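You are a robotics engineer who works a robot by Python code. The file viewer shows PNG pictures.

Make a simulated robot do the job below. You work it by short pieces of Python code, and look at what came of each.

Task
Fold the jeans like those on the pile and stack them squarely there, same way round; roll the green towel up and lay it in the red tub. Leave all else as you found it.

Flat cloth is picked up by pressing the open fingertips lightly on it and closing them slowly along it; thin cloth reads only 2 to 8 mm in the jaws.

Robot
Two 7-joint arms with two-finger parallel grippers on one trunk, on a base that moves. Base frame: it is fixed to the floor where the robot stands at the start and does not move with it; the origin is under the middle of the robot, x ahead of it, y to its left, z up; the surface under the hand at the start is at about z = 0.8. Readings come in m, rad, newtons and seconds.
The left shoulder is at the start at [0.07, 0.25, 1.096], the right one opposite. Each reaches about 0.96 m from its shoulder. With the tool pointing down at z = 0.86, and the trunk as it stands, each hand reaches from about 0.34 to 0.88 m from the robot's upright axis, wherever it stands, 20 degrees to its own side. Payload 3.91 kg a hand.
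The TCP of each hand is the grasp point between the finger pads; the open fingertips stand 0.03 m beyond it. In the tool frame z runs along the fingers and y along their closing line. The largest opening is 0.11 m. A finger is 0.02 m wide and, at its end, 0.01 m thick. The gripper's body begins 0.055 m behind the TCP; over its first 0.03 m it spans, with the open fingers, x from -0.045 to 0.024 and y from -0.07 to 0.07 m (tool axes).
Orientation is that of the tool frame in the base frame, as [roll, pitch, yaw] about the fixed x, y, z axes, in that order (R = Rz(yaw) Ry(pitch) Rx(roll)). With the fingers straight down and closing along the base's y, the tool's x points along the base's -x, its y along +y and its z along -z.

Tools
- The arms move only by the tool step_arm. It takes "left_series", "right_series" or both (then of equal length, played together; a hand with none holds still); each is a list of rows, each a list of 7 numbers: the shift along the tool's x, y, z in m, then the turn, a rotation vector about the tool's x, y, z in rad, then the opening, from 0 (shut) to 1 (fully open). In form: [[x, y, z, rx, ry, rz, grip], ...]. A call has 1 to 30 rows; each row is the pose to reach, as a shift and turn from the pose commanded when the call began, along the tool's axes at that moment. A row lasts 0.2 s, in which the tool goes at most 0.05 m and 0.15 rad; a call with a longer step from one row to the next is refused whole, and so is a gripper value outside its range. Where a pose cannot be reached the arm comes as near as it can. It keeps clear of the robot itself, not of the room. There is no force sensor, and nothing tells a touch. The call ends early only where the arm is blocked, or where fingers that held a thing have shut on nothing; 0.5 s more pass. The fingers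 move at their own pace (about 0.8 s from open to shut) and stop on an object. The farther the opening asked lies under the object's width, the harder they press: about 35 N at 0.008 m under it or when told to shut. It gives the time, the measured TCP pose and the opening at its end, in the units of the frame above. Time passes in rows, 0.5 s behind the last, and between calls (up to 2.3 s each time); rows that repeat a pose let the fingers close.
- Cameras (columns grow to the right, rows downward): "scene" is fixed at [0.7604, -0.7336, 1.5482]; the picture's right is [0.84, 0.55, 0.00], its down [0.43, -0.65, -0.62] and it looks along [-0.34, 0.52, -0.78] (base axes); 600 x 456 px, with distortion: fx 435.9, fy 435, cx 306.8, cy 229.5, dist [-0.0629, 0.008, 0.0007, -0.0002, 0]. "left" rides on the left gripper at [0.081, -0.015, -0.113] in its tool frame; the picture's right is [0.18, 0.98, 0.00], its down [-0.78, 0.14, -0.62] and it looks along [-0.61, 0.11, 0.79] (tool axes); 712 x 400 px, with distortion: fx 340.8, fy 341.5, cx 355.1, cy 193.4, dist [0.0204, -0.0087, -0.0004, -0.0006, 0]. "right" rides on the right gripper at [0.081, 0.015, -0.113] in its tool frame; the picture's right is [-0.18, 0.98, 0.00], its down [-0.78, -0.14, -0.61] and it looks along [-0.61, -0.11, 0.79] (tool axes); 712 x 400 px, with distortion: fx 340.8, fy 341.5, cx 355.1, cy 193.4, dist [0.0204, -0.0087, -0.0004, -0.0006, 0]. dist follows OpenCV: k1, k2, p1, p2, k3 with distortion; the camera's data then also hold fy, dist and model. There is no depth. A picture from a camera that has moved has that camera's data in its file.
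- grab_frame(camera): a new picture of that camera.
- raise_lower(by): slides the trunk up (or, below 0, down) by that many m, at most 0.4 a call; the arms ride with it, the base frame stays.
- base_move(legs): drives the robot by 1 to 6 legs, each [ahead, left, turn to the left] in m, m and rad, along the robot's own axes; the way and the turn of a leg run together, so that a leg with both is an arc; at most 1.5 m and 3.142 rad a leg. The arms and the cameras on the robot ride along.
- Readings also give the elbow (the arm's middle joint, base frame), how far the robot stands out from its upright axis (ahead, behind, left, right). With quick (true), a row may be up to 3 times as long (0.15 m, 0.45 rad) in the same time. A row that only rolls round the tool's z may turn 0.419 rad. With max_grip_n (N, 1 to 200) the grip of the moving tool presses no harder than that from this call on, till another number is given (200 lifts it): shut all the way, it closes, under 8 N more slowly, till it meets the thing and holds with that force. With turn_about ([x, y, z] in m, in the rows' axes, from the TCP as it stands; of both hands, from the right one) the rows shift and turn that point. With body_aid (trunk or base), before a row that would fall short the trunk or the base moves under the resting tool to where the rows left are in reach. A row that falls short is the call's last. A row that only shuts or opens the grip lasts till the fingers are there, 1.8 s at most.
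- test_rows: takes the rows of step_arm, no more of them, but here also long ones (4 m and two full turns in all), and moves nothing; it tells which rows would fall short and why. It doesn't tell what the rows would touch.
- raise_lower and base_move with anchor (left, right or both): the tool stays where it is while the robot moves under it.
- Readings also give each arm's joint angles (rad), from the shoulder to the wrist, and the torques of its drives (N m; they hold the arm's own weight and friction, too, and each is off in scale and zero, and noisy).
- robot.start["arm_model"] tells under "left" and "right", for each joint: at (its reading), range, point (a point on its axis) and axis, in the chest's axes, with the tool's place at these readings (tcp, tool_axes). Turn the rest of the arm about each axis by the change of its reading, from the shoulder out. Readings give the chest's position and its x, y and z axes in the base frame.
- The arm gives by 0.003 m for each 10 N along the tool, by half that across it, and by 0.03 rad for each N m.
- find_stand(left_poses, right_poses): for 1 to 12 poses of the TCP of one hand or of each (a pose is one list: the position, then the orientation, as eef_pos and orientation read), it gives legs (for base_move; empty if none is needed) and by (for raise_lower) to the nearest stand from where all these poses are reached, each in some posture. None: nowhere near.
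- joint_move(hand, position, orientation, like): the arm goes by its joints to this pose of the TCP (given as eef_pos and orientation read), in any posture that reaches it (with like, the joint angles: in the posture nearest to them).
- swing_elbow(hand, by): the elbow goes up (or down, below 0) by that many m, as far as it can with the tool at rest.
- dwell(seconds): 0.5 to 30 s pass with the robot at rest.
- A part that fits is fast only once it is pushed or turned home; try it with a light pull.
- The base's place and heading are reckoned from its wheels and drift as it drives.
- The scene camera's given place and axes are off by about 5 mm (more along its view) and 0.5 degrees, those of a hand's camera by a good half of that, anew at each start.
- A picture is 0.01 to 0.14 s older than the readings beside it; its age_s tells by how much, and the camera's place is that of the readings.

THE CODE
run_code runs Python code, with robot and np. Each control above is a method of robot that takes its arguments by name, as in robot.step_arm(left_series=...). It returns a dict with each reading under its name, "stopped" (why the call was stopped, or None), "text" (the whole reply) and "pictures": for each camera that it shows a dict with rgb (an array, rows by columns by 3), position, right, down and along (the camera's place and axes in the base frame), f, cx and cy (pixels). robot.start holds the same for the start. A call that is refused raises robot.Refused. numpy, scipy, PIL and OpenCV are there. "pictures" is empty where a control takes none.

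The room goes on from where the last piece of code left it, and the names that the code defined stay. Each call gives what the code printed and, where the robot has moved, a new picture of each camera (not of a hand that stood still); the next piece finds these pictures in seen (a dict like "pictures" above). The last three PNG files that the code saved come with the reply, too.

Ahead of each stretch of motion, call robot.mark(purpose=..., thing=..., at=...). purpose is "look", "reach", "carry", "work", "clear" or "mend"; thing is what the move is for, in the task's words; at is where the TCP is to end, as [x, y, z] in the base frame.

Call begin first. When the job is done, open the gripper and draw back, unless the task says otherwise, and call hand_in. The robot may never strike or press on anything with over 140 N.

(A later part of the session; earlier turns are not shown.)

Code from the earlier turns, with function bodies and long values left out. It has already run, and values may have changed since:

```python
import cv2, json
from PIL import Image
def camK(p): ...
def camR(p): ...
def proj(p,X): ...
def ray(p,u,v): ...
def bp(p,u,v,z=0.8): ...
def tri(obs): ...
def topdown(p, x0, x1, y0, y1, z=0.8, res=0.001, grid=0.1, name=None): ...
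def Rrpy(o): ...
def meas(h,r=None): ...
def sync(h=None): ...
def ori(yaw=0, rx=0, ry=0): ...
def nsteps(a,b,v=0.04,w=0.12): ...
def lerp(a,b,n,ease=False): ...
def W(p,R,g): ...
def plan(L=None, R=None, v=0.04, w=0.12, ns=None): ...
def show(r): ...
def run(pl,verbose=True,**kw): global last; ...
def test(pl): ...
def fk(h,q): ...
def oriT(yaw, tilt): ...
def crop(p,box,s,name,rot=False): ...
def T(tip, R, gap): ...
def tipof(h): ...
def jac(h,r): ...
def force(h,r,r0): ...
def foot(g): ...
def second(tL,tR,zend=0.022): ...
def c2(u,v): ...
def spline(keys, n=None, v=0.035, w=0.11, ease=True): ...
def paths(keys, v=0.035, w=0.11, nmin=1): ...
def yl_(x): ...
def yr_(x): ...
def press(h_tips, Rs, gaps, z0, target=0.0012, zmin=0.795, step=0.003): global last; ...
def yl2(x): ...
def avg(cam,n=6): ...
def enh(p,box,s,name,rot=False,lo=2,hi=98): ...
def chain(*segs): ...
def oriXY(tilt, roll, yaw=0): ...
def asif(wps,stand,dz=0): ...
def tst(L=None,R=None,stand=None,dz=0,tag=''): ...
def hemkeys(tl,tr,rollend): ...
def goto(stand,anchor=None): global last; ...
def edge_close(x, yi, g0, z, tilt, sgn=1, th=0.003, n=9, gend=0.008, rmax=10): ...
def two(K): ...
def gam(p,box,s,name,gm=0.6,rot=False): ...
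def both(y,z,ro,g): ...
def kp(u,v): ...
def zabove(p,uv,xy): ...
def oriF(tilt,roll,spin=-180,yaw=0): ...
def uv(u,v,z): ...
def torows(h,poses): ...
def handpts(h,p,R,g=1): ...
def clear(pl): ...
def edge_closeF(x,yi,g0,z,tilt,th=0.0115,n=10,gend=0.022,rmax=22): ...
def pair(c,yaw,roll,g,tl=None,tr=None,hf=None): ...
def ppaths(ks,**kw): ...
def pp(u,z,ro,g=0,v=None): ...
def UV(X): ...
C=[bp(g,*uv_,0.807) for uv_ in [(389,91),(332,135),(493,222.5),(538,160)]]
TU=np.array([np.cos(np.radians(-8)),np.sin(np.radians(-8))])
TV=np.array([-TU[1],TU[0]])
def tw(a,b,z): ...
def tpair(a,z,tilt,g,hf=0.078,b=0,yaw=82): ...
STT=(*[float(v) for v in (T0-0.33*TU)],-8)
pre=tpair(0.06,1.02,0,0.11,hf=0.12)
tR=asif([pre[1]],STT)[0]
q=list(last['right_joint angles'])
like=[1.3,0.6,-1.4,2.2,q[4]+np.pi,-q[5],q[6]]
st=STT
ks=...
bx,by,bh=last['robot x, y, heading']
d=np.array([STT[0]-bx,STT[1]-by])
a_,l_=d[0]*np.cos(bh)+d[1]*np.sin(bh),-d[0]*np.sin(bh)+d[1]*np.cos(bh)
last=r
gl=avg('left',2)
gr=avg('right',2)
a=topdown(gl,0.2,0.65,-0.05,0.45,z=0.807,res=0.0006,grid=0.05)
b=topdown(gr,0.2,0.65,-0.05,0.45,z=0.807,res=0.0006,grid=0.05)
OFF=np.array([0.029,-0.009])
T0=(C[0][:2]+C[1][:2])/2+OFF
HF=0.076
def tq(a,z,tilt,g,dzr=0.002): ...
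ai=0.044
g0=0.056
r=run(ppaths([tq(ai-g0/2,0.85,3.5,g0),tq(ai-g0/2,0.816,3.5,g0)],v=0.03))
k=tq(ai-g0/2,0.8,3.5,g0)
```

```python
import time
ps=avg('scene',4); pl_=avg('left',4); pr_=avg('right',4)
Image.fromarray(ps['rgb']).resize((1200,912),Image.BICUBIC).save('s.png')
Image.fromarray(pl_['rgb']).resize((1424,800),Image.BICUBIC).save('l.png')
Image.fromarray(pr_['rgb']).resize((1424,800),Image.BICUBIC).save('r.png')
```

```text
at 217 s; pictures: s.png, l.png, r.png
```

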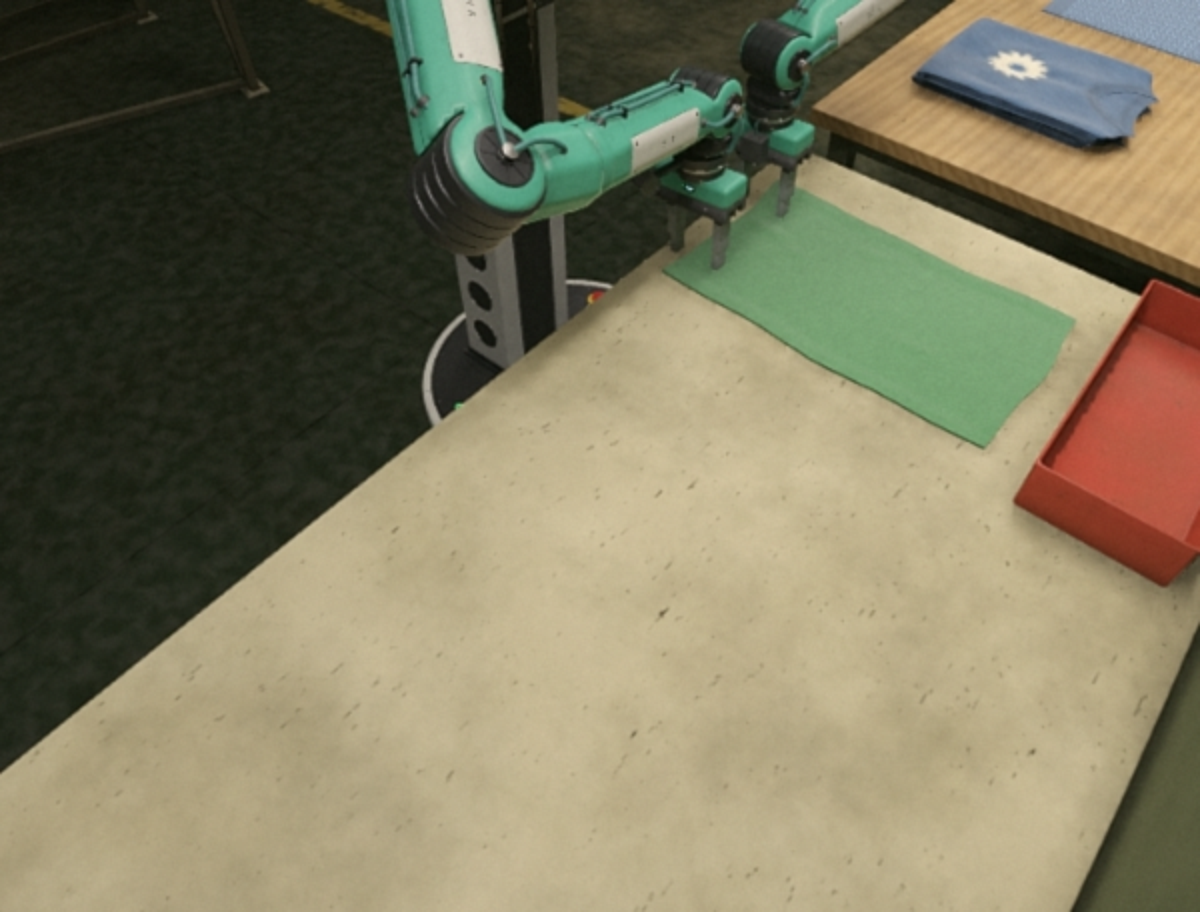

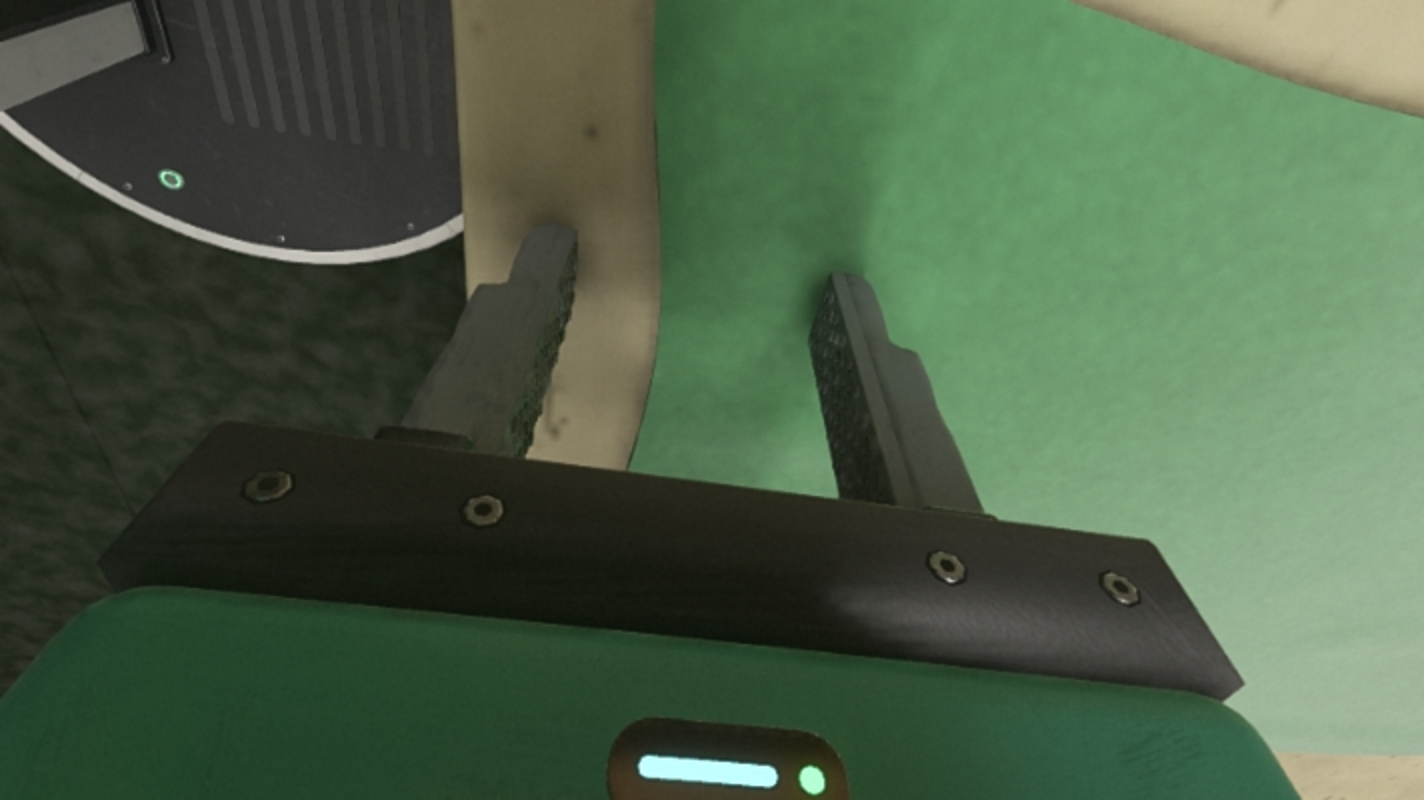

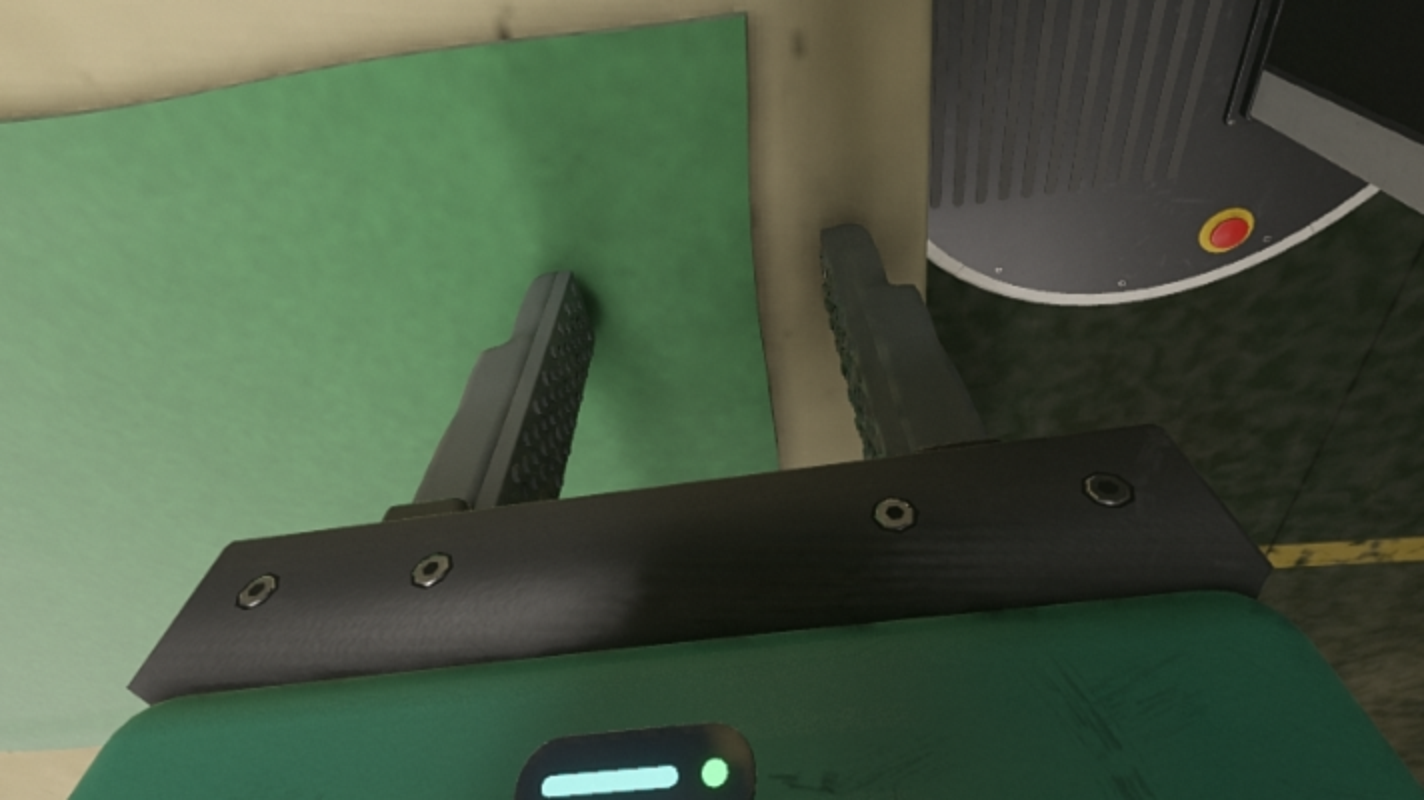

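```python
for h in ('left','right'):
    print(h,[np.round(j['range'],2).tolist() for j in robot.start['arm_model'][h]['joints']] if 'joints' in robot.start['arm_model'][h] else robot.start['arm_model'][h])
ai=0.044; g0=0.056
ks=[]
for g in np.linspace(g0,0,13)[1:]:
    tl=min(5.5,np.degrees(np.arctan(0.0035/(g+0.005))))
    l,r_=tq(ai-max(g,0.006)/2,0.8003,tl,g,dzr=0.0015)
    ks.append((l,r_))
pl={'left':[k[0] for k in ks]+[ks[-1][0]]*2,'right':[k[1] for k in ks]+[ks[-1][1]]*2}
clear(pl)
robot.mark(purpose='reach',thing='green towel',at=[float(v) for v in pl['right'][-1][0]])
r=run(pl)
print(tipof('left'),tipof('right'))
```

```text
left {'at': [1.54566, 0.63635, -1.42017, 2.03069, 1.61042, -1.69594, 1.39993], 'range': [[-1.15192, 2.96706], [-0.40143, 2.56563], [-2.56563, 2.56563], [0.03491, 2.51327], [-2.86234, 2.86234], [-2.00713, 2.00713], [-3.00197, 3.00197]], 'point': [[0.066, 0.1749, 0.0005], [0.066, 0.2505, 0.0005], [0.1625, 0.3218, -0.0017], [0.3994, 0.4723, -0.0038], [0.4395, 0.3603, 0.0126], [0.4829, 0.1147, 0.0457], [0.4833, 0.1144, -0.0093]], 'axis': [[0.0, -1.0, 0.0005], [0.0215, 0.0005, 0.9998], [-0.8041, -0.5943, 0.0176], [0.0679, -0.1212, -0.9903], [-0.1724, 0.9762, -0.1313], [-0.9846, -0.1746, -0.0061], [-0.0071, 0.0054, 1.0]], 'slides': [False, False, False, False, False, False, False], 'tcp': [0.4842, 0.1137, -0.1443], 'tool_axes': [[-1.0, -0.0047, -0.0071], [-0.0047, 1.0, -0.0054], [0.0071, -0.0054, -1.0]]}
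right {'at': [1.63677, 0.99013, -1.43885, 2.22966, -1.42803, 1.69018, -1.88845], 'range': [[-1.15192, 2.96706], [-0.40143, 2.56563], [-2.56563, 2.56563], [0.03491, 2.51327], [-2.86234, 2.86234], [-2.00713, 2.00713], [-3.00197, 3.00197]], 'point': [[0.066, -0.1739, 0.0007], [0.066, -0.2495, 0.0007], [0.1317, -0.3498, 0.0053], [0.3013, -0.573, 0.0199], [0.3568, -0.468, 0.0377], [0.4352, -0.2311, 0.0693], [0.4355, -0.2308, 0.0143]], 'axis': [[0.0, -1.0, 0.0005], [0.0696, -0.0005, -0.9976], [0.5473, -0.836, 0.0386], [-0.1788, -0.0717, 0.9813], [0.3114, 0.9419, 0.1256], [-0.9492, 0.3145, -0.005], [0.0068, 0.0046, -1.0]], 'slides': [False, False, False, False, False, False, False], 'tcp': [0.4365, -0.2302, -0.1207], 'tool_axes': [[-1.0, 0.0022, -0.0068], [0.0022, 1.0, 0.0047], [0.0068, 0.0046, -1.0]]}
hand clearance 0.032 at row 1
left [0.4137 0.2633 0.8322] [ 3.042e+00 -2.000e-03  1.429e+00] gap 0.007 err [-0.0006 -0.0004  0.002 ] q [1.176, 0.442, -1.936, 2.025, 0.89, -1.306, 0.197] elb [0.484, 0.606, 1.1372]
right [0.3875 0.1155 0.8358] [-3.042e+00  2.000e-03 -1.709e+00] gap 0.0067 err [-0.0016  0.0017  0.0041] q [1.03, 0.593, -1.777, 2.093, 0.813, -1.389, 0.051] elb [0.3128, -0.2401, 1.106]
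t 225.3 base [0.0209, 0.267, -0.143] chest [0.0242, 0.2651, 1.2851] stopped None
[0.41666134 0.26293756 0.80234872] [0.39046263 0.1151482  0.80594872]
at 225 s; pictures: scene, right, left
```

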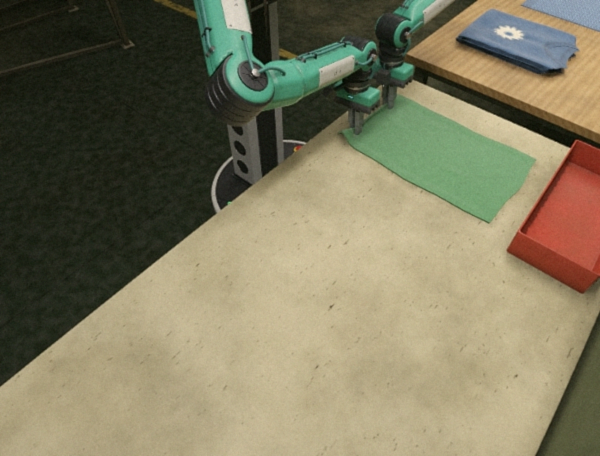

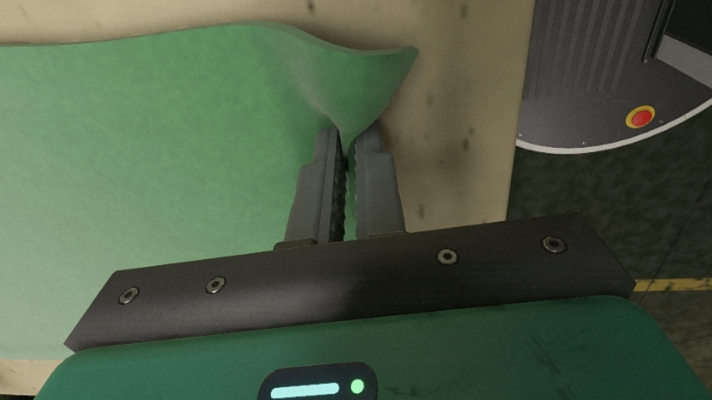

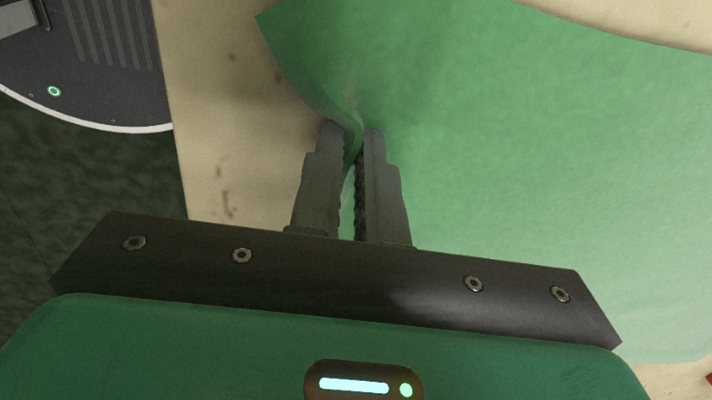

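```python
ps=avg('scene',4); pl_=avg('left',4); pr_=avg('right',4)
gam(ps,(300,60,560,240),5,'s.png',0.8)
gam(pl_,(200,0,520,260),4,'l.png',0.7)
gam(pr_,(200,0,520,260),4,'r.png',0.7)
```

```text
at 225 s; pictures: s.png, l.png, r.png
```

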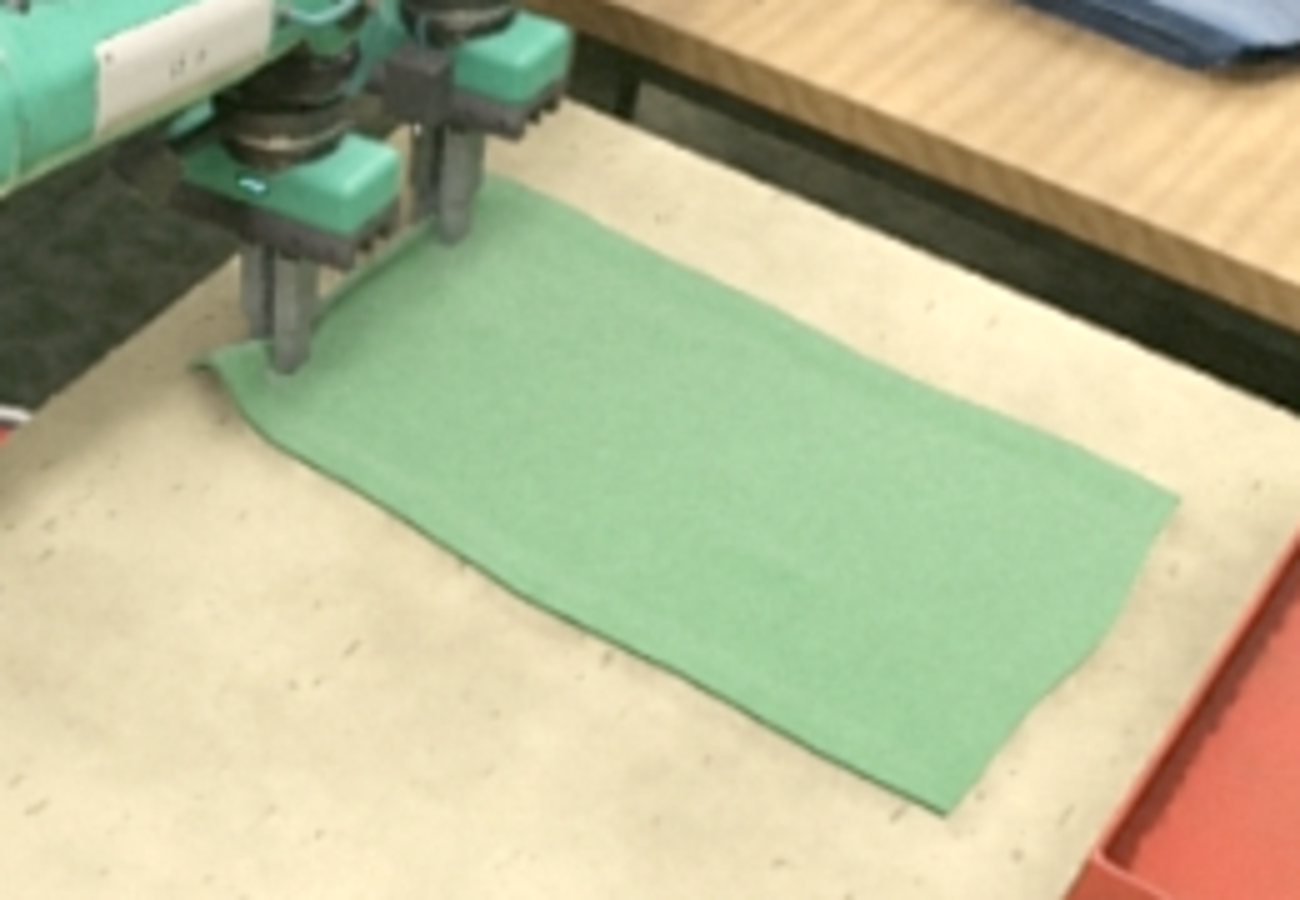

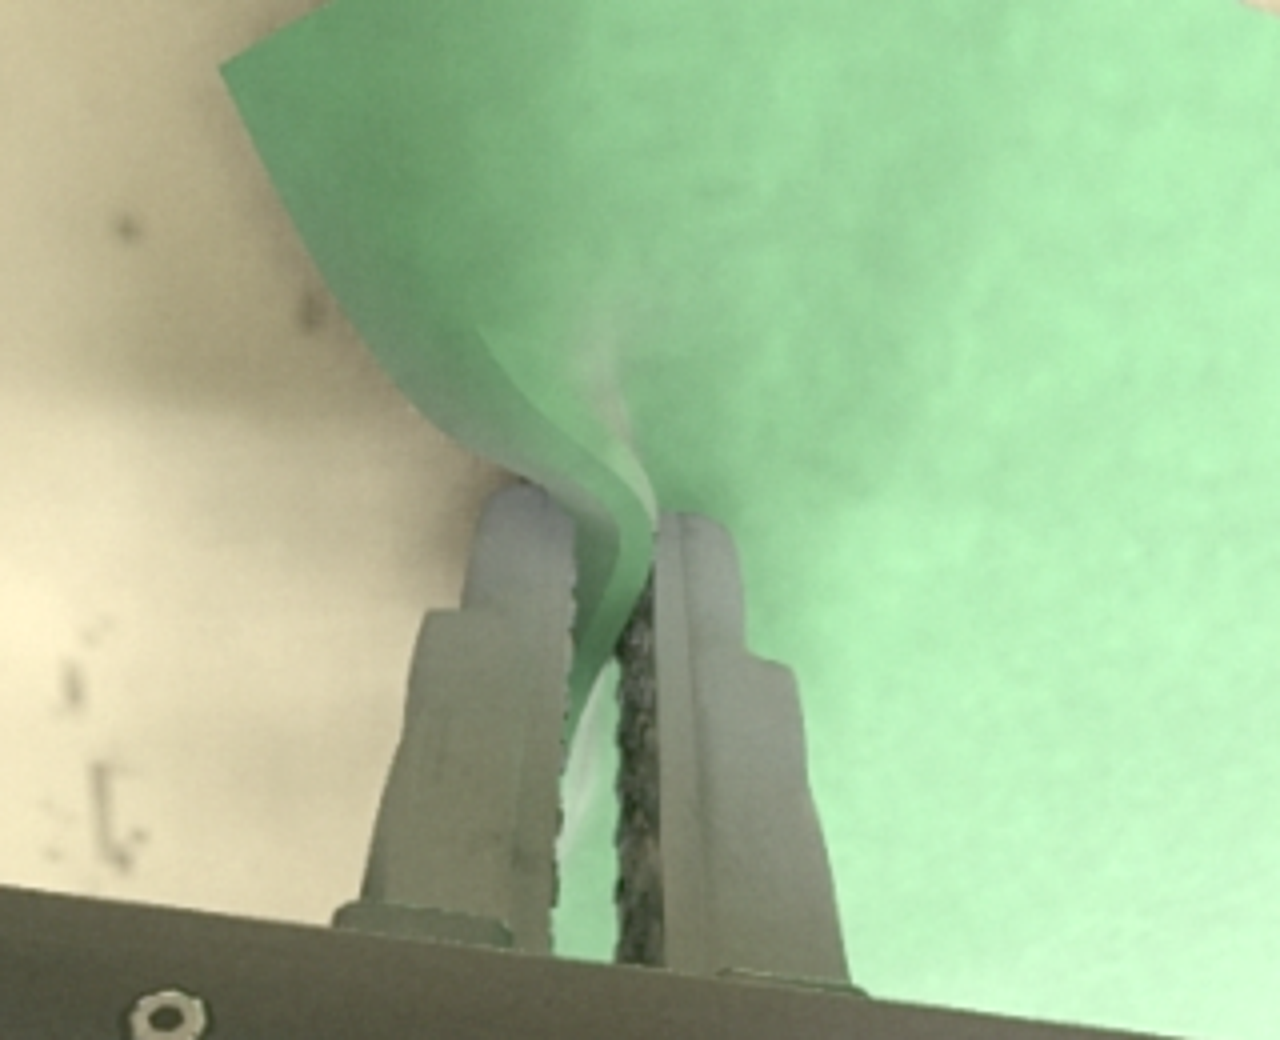

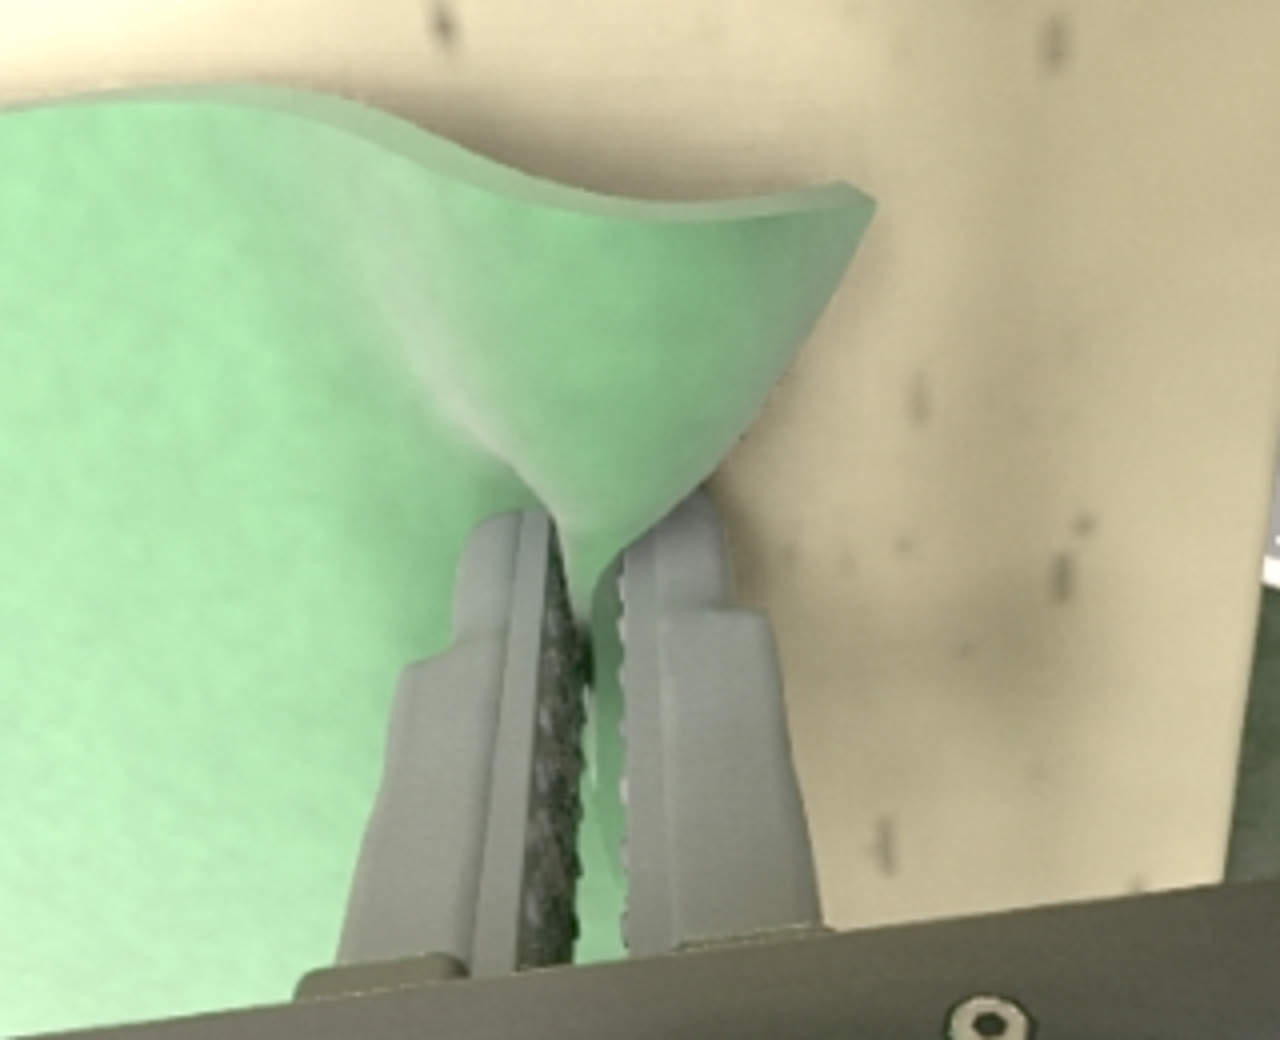

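```python
ks=[tq(a,0.8+h,t,0) for a,h,t in [(0.051,0.015,-8),(0.068,0.027,-26),(0.085,0.030,-43),(0.097,0.025,-55)]]
pl=ppaths(ks,v=0.02,w=0.11)
clear(pl); t=test(pl)
for tl in (-60,-65,-70):
    l,r_=tq(0.1,0.83,tl,0); tst([l],[r_],tag=str(tl))
if 'every row is in reach' in t['text']:
    robot.mark(purpose='work',thing='green towel',at=[float(v) for v in pl['right'][-1][0]])
    r=run(pl)
    print(tipof('left'),tipof('right'))
    ps=avg('scene',4); pl_=avg('left',4); pr_=avg('right',4)
    gam(ps,(300,60,560,240),5,'s.png',0.8)
    gam(pl_,(150,0,560,260),3,'l.png',0.7)
    gam(pr_,(150,0,560,260),3,'r.png',0.7)
```

```text
hand clearance 0.032 at row 0
11 rows; every row is in reach
-60 None 0 : every row is in reach
-65 None 0 : every row is in reach
-70 None 0 : every row is in reach
left [0.4968 0.2512 0.8422] [-2.178  0.004  1.433] gap 0.0056 err [-0.0001 -0.0009 -0.    ] q [1.105, 0.239, -1.707, 1.119, 2.014, -1.758, -0.679] elb [0.4841, 0.527, 1.1058]
right [0.4721 0.1035 0.8453] [ 2.185  0.    -1.716] gap 0.0041 err [0.0003 0.0013 0.0011] q [1.049, 0.335, -1.597, 1.197, 1.913, -1.822, -0.67] elb [0.3667, -0.152, 1.094]
t 228.0 base [0.0209, 0.267, -0.143] chest [0.027, 0.2646, 1.2851] stopped None
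[0.47238673 0.25451639 0.82508294] [0.44784103 0.10704746 0.82801076]
at 228 s; pictures: scene, right, left, s.png, l.png, r.png
```

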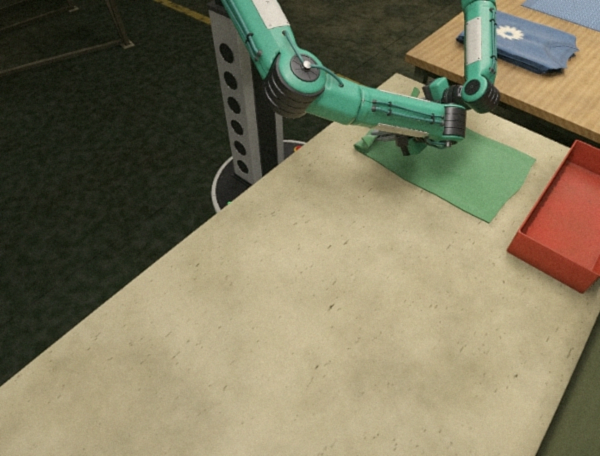

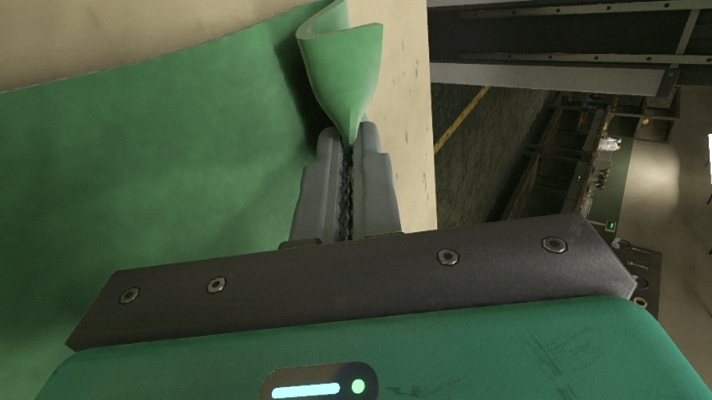

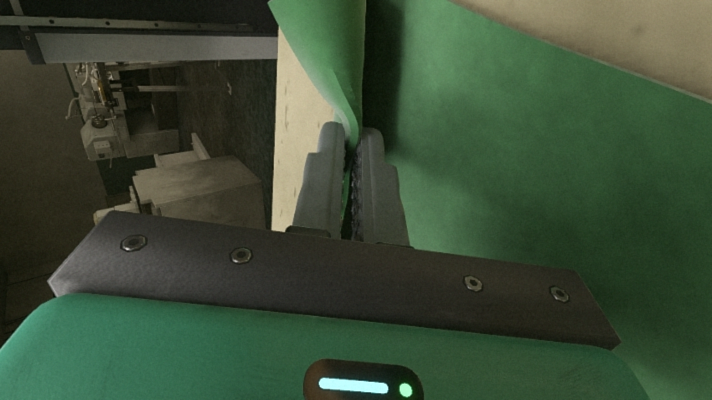

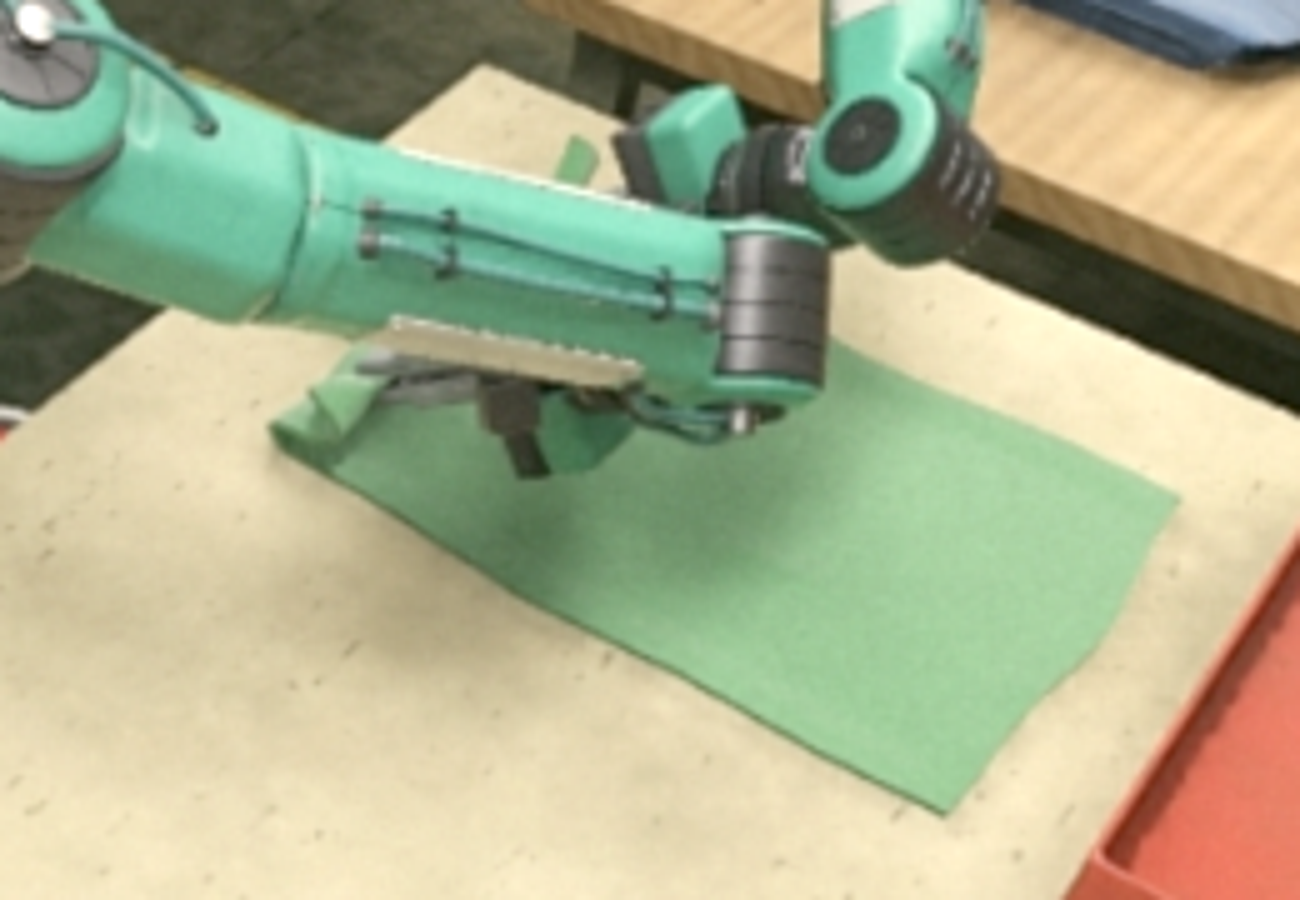

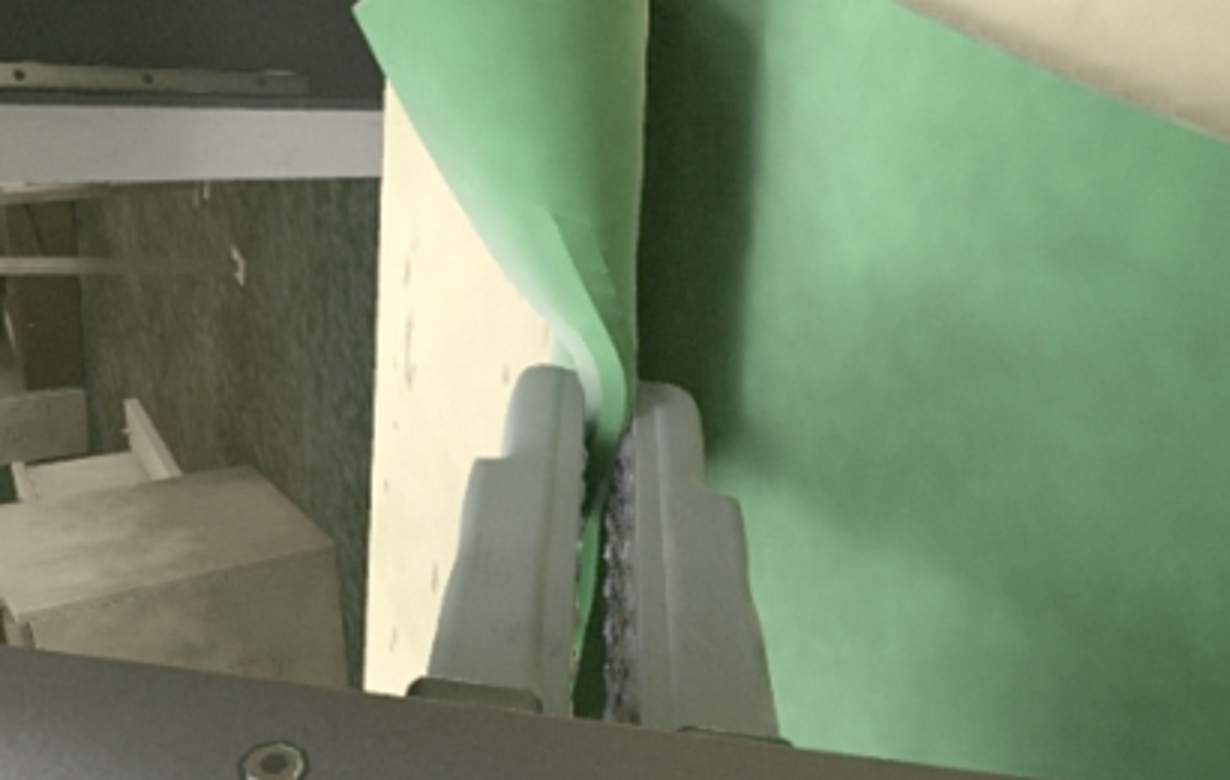

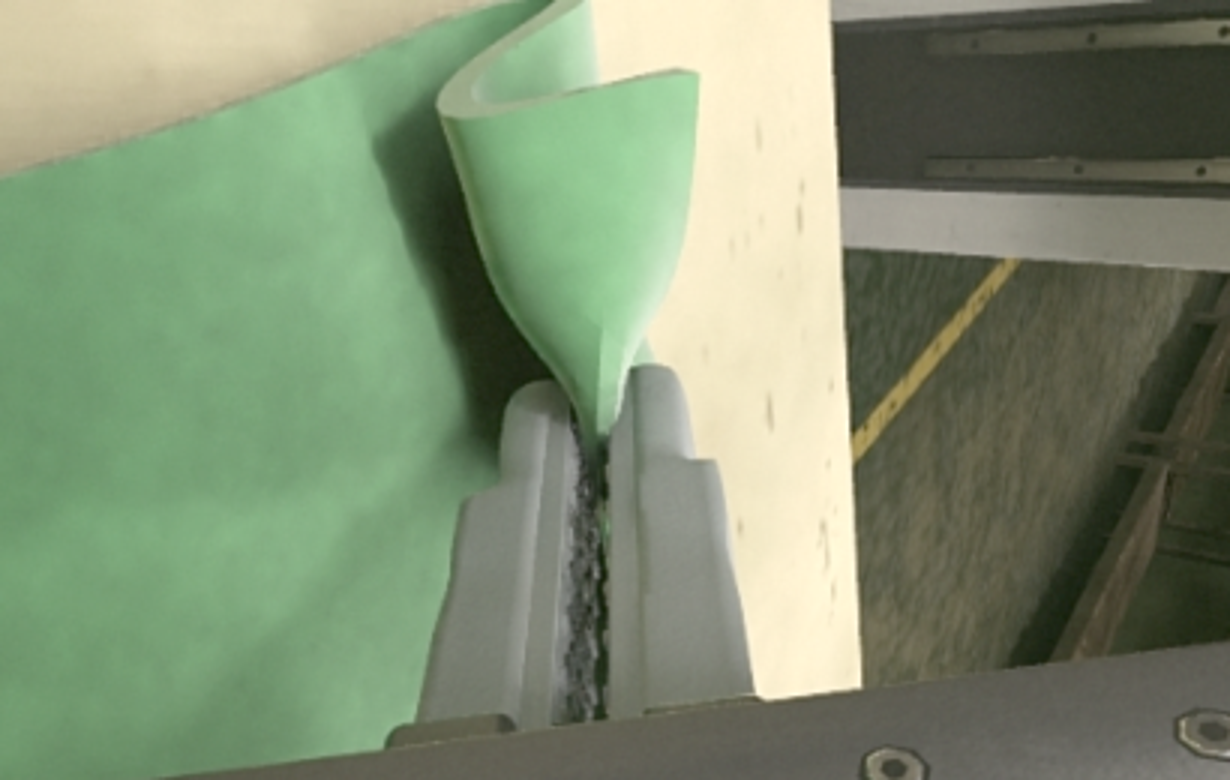

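```python
def sideview(p,b,a0,a1,z0=0.785,z1=0.88,res=0.0002,name=None,off=(0,0),gm=0.8):
    As=np.arange(a0,a1,res); Zs=np.arange(z1,z0,-res); ZZ,AA=np.meshgrid(Zs,As,indexing='ij')
    xy=T0[None]+AA.ravel()[:,None]*TU[None]+b*TV[None]-np.array(off)[None]
    uv=proj(p,np.c_[xy,ZZ.ravel()]).astype(np.float32)
    out=cv2.remap(p['rgb'],uv[:,0].reshape(AA.shape),uv[:,1].reshape(AA.shape),cv2.INTER_CUBIC).astype(float)
    out=np.ascontiguousarray((255*np.clip(out/np.percentile(out,99.5),0,1)**gm).astype(np.uint8)); ov=out.copy()
    for a in np.arange(np.ceil(a0/0.02)*0.02,a1,0.02):
        c=int((a-a0)/res); cv2.line(ov,(c,0),(c,out.shape[0]),(255,255,0),1)
    for z in np.arange(0.8,z1,0.02):
        r_=int((z1-z)/res); cv2.line(ov,(0,r_),(out.shape[1],r_),(255,255,0),1)
    out=cv2.addWeighted(ov,0.3,out,0.7,0)
    for a in np.arange(np.ceil(a0/0.02)*0.02,a1,0.02): cv2.putText(out,'%.2f'%a,(int((a-a0)/res)+2,12),0,0.45,(255,0,0),1)
    for z in np.arange(0.8,z1,0.02): cv2.putText(out,'%.2f'%z,(2,int((z1-z)/res)-2),0,0.45,(255,0,0),1)
    if name: Image.fromarray(out).save(name)
    return out
def towelview(p,a0,a1,b0=-0.19,b1=0.19,z=0.8,res=0.0005,name=None,off=(0,0),gm=0.8,grid=0.05):
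    As=np.arange(a1,a0,-res); Bs=np.arange(b1,b0,-res); AA,BB=np.meshgrid(As,Bs,indexing='ij')
    xy=T0[None]+AA.ravel()[:,None]*TU[None]+BB.ravel()[:,None]*TV[None]-np.array(off)[None]
    uv=proj(p,np.c_[xy,np.full(len(xy),z)]).astype(np.float32)
    out=cv2.remap(p['rgb'],uv[:,0].reshape(AA.shape),uv[:,1].reshape(AA.shape),cv2.INTER_CUBIC).astype(float)
    out=np.ascontiguousarray((255*np.clip(out/np.percentile(out,99.5),0,1)**gm).astype(np.uint8)); ov=out.copy()
    for a in np.arange(np.ceil(a0/grid)*grid,a1,grid):
        r_=int((a1-a)/res); cv2.line(ov,(0,r_),(out.shape[1],r_),(255,255,0),1)
    for b in np.arange(np.ceil(b0/grid)*grid,b1,grid):
        c=int((b1-b)/res); cv2.line(ov,(c,0),(c,out.shape[0]),(255,255,0),1)
    out=cv2.addWeighted(ov,0.3,out,0.7,0)
    for a in np.arange(np.ceil(a0/grid)*grid,a1,grid): cv2.putText(out,'%.2f'%a,(2,int((a1-a)/res)-2),0,0.45,(255,0,0),1)
    for b in np.arange(np.ceil(b0/grid)*grid,b1,grid): cv2.putText(out,'%.2f'%b,(int((b1-b)/res)+2,12),0,0.45,(255,0,0),1)
    if name: Image.fromarray(out).save(name)
    return out
def ab(xyz): 
    d=np.array(xyz[:2])-T0; return np.array([d@TU,d@TV,xyz[2]])
ps=avg('scene',10)
sideview(ps,-0.135,0.0,0.2,name='a.png',off=OFF[:2])
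towelview(ps,-0.06,0.52,name='b.png',off=OFF[:2],res=0.0007)
towelview(pr_,-0.02,0.25,-0.2,0.05,name='c.png',res=0.0004)
```

```text
at 228 s; pictures: a.png, b.png, c.png
```

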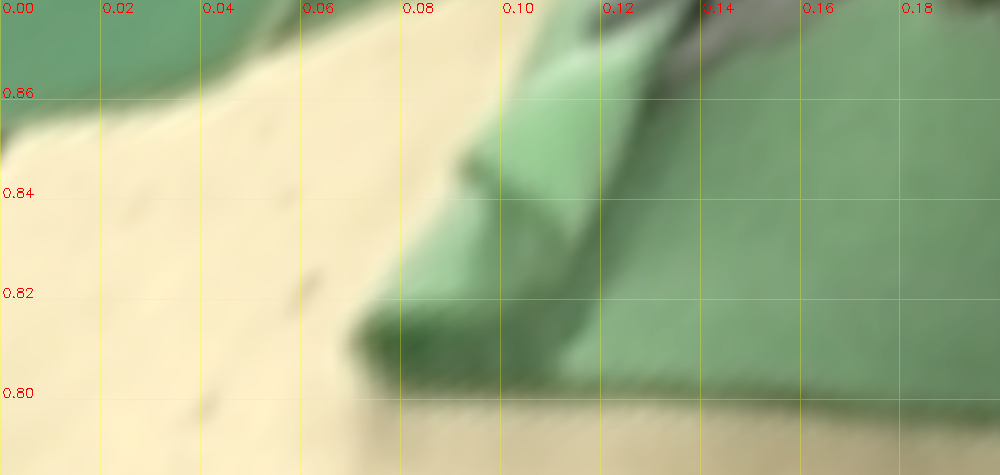

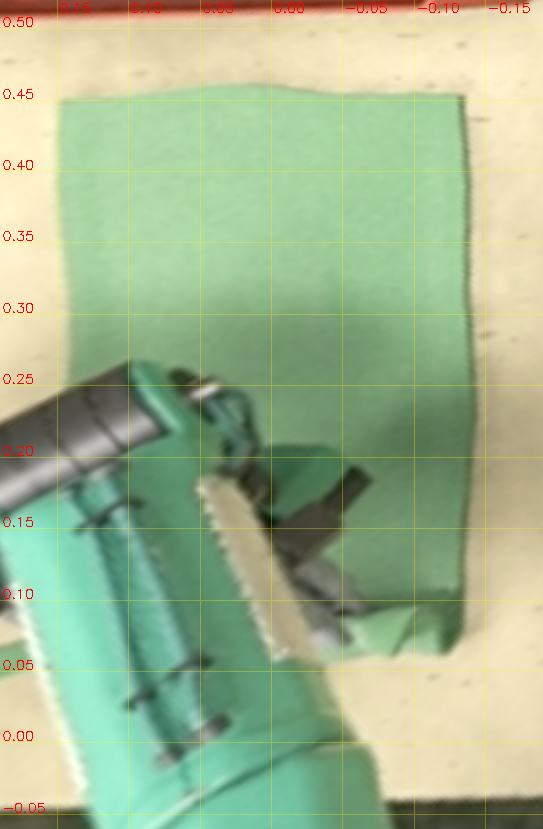

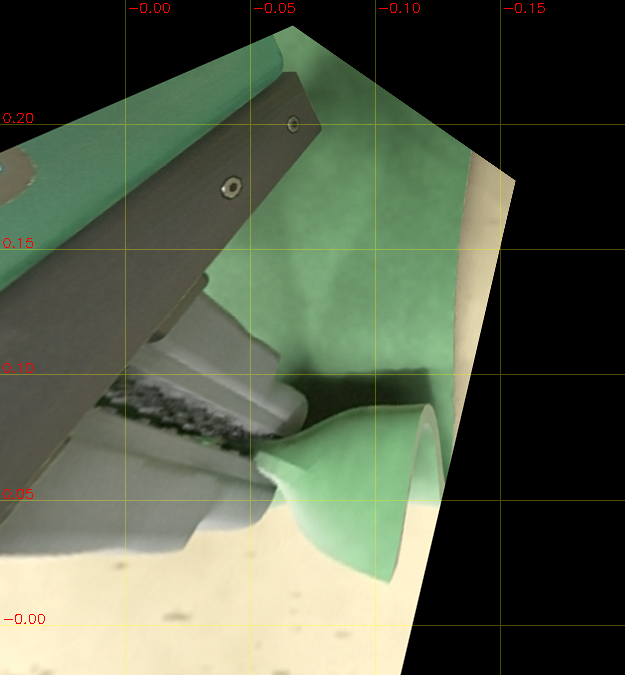

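```python
def hold(k,n): return {'left':[k[0]]*n,'right':[k[1]]*n}
k1=tq(0.096,0.826,-55,0.017)
pl=chain(lambda:hold(k1,3),lambda:ppaths([tq(0.122,0.826,-55,0.018),tq(0.148,0.836,-48,0.02)],v=0.012))
clear(pl); t=test(pl)
def look3(box=(300,60,560,240),hb=(100,0,612,260)):
    global ps,pl_,pr_
    ps=avg('scene',6); pl_=avg('left',4); pr_=avg('right',4)
    gam(ps,box,5,'s.png',0.8)
    gam(pl_,hb,2,'l.png',0.7)
    gam(pr_,hb,2,'r.png',0.7)
if 'every row is in reach' in t['text']:
    robot.mark(purpose='work',thing='green towel',at=[float(v) for v in pl['right'][-1][0]])
    r=run(pl)
    look3()
```

```text
hand clearance 0.032 at row 3
8 rows; every row is in reach
left [0.5449 0.2445 0.8564] [-2.304e+00 -2.000e-03  1.433e+00] gap 0.0205 err [-0.0002 -0.0008  0.0003] q [1.169, 0.209, -1.709, 1.044, 1.962, -1.74, -0.726] elb [0.495, 0.5142, 1.1291]
right [0.5204 0.0968 0.8589] [ 2.306  0.    -1.709] gap 0.0202 err [0.0004 0.0014 0.0008] q [1.107, 0.302, -1.578, 1.119, 1.843, -1.815, -0.726] elb [0.383, -0.1411, 1.1119]
t 230.1 base [0.0208, 0.267, -0.143] chest [0.027, 0.2644, 1.2856] stopped None
at 230 s; pictures: scene, right, left, s.png, l.png, r.png
```

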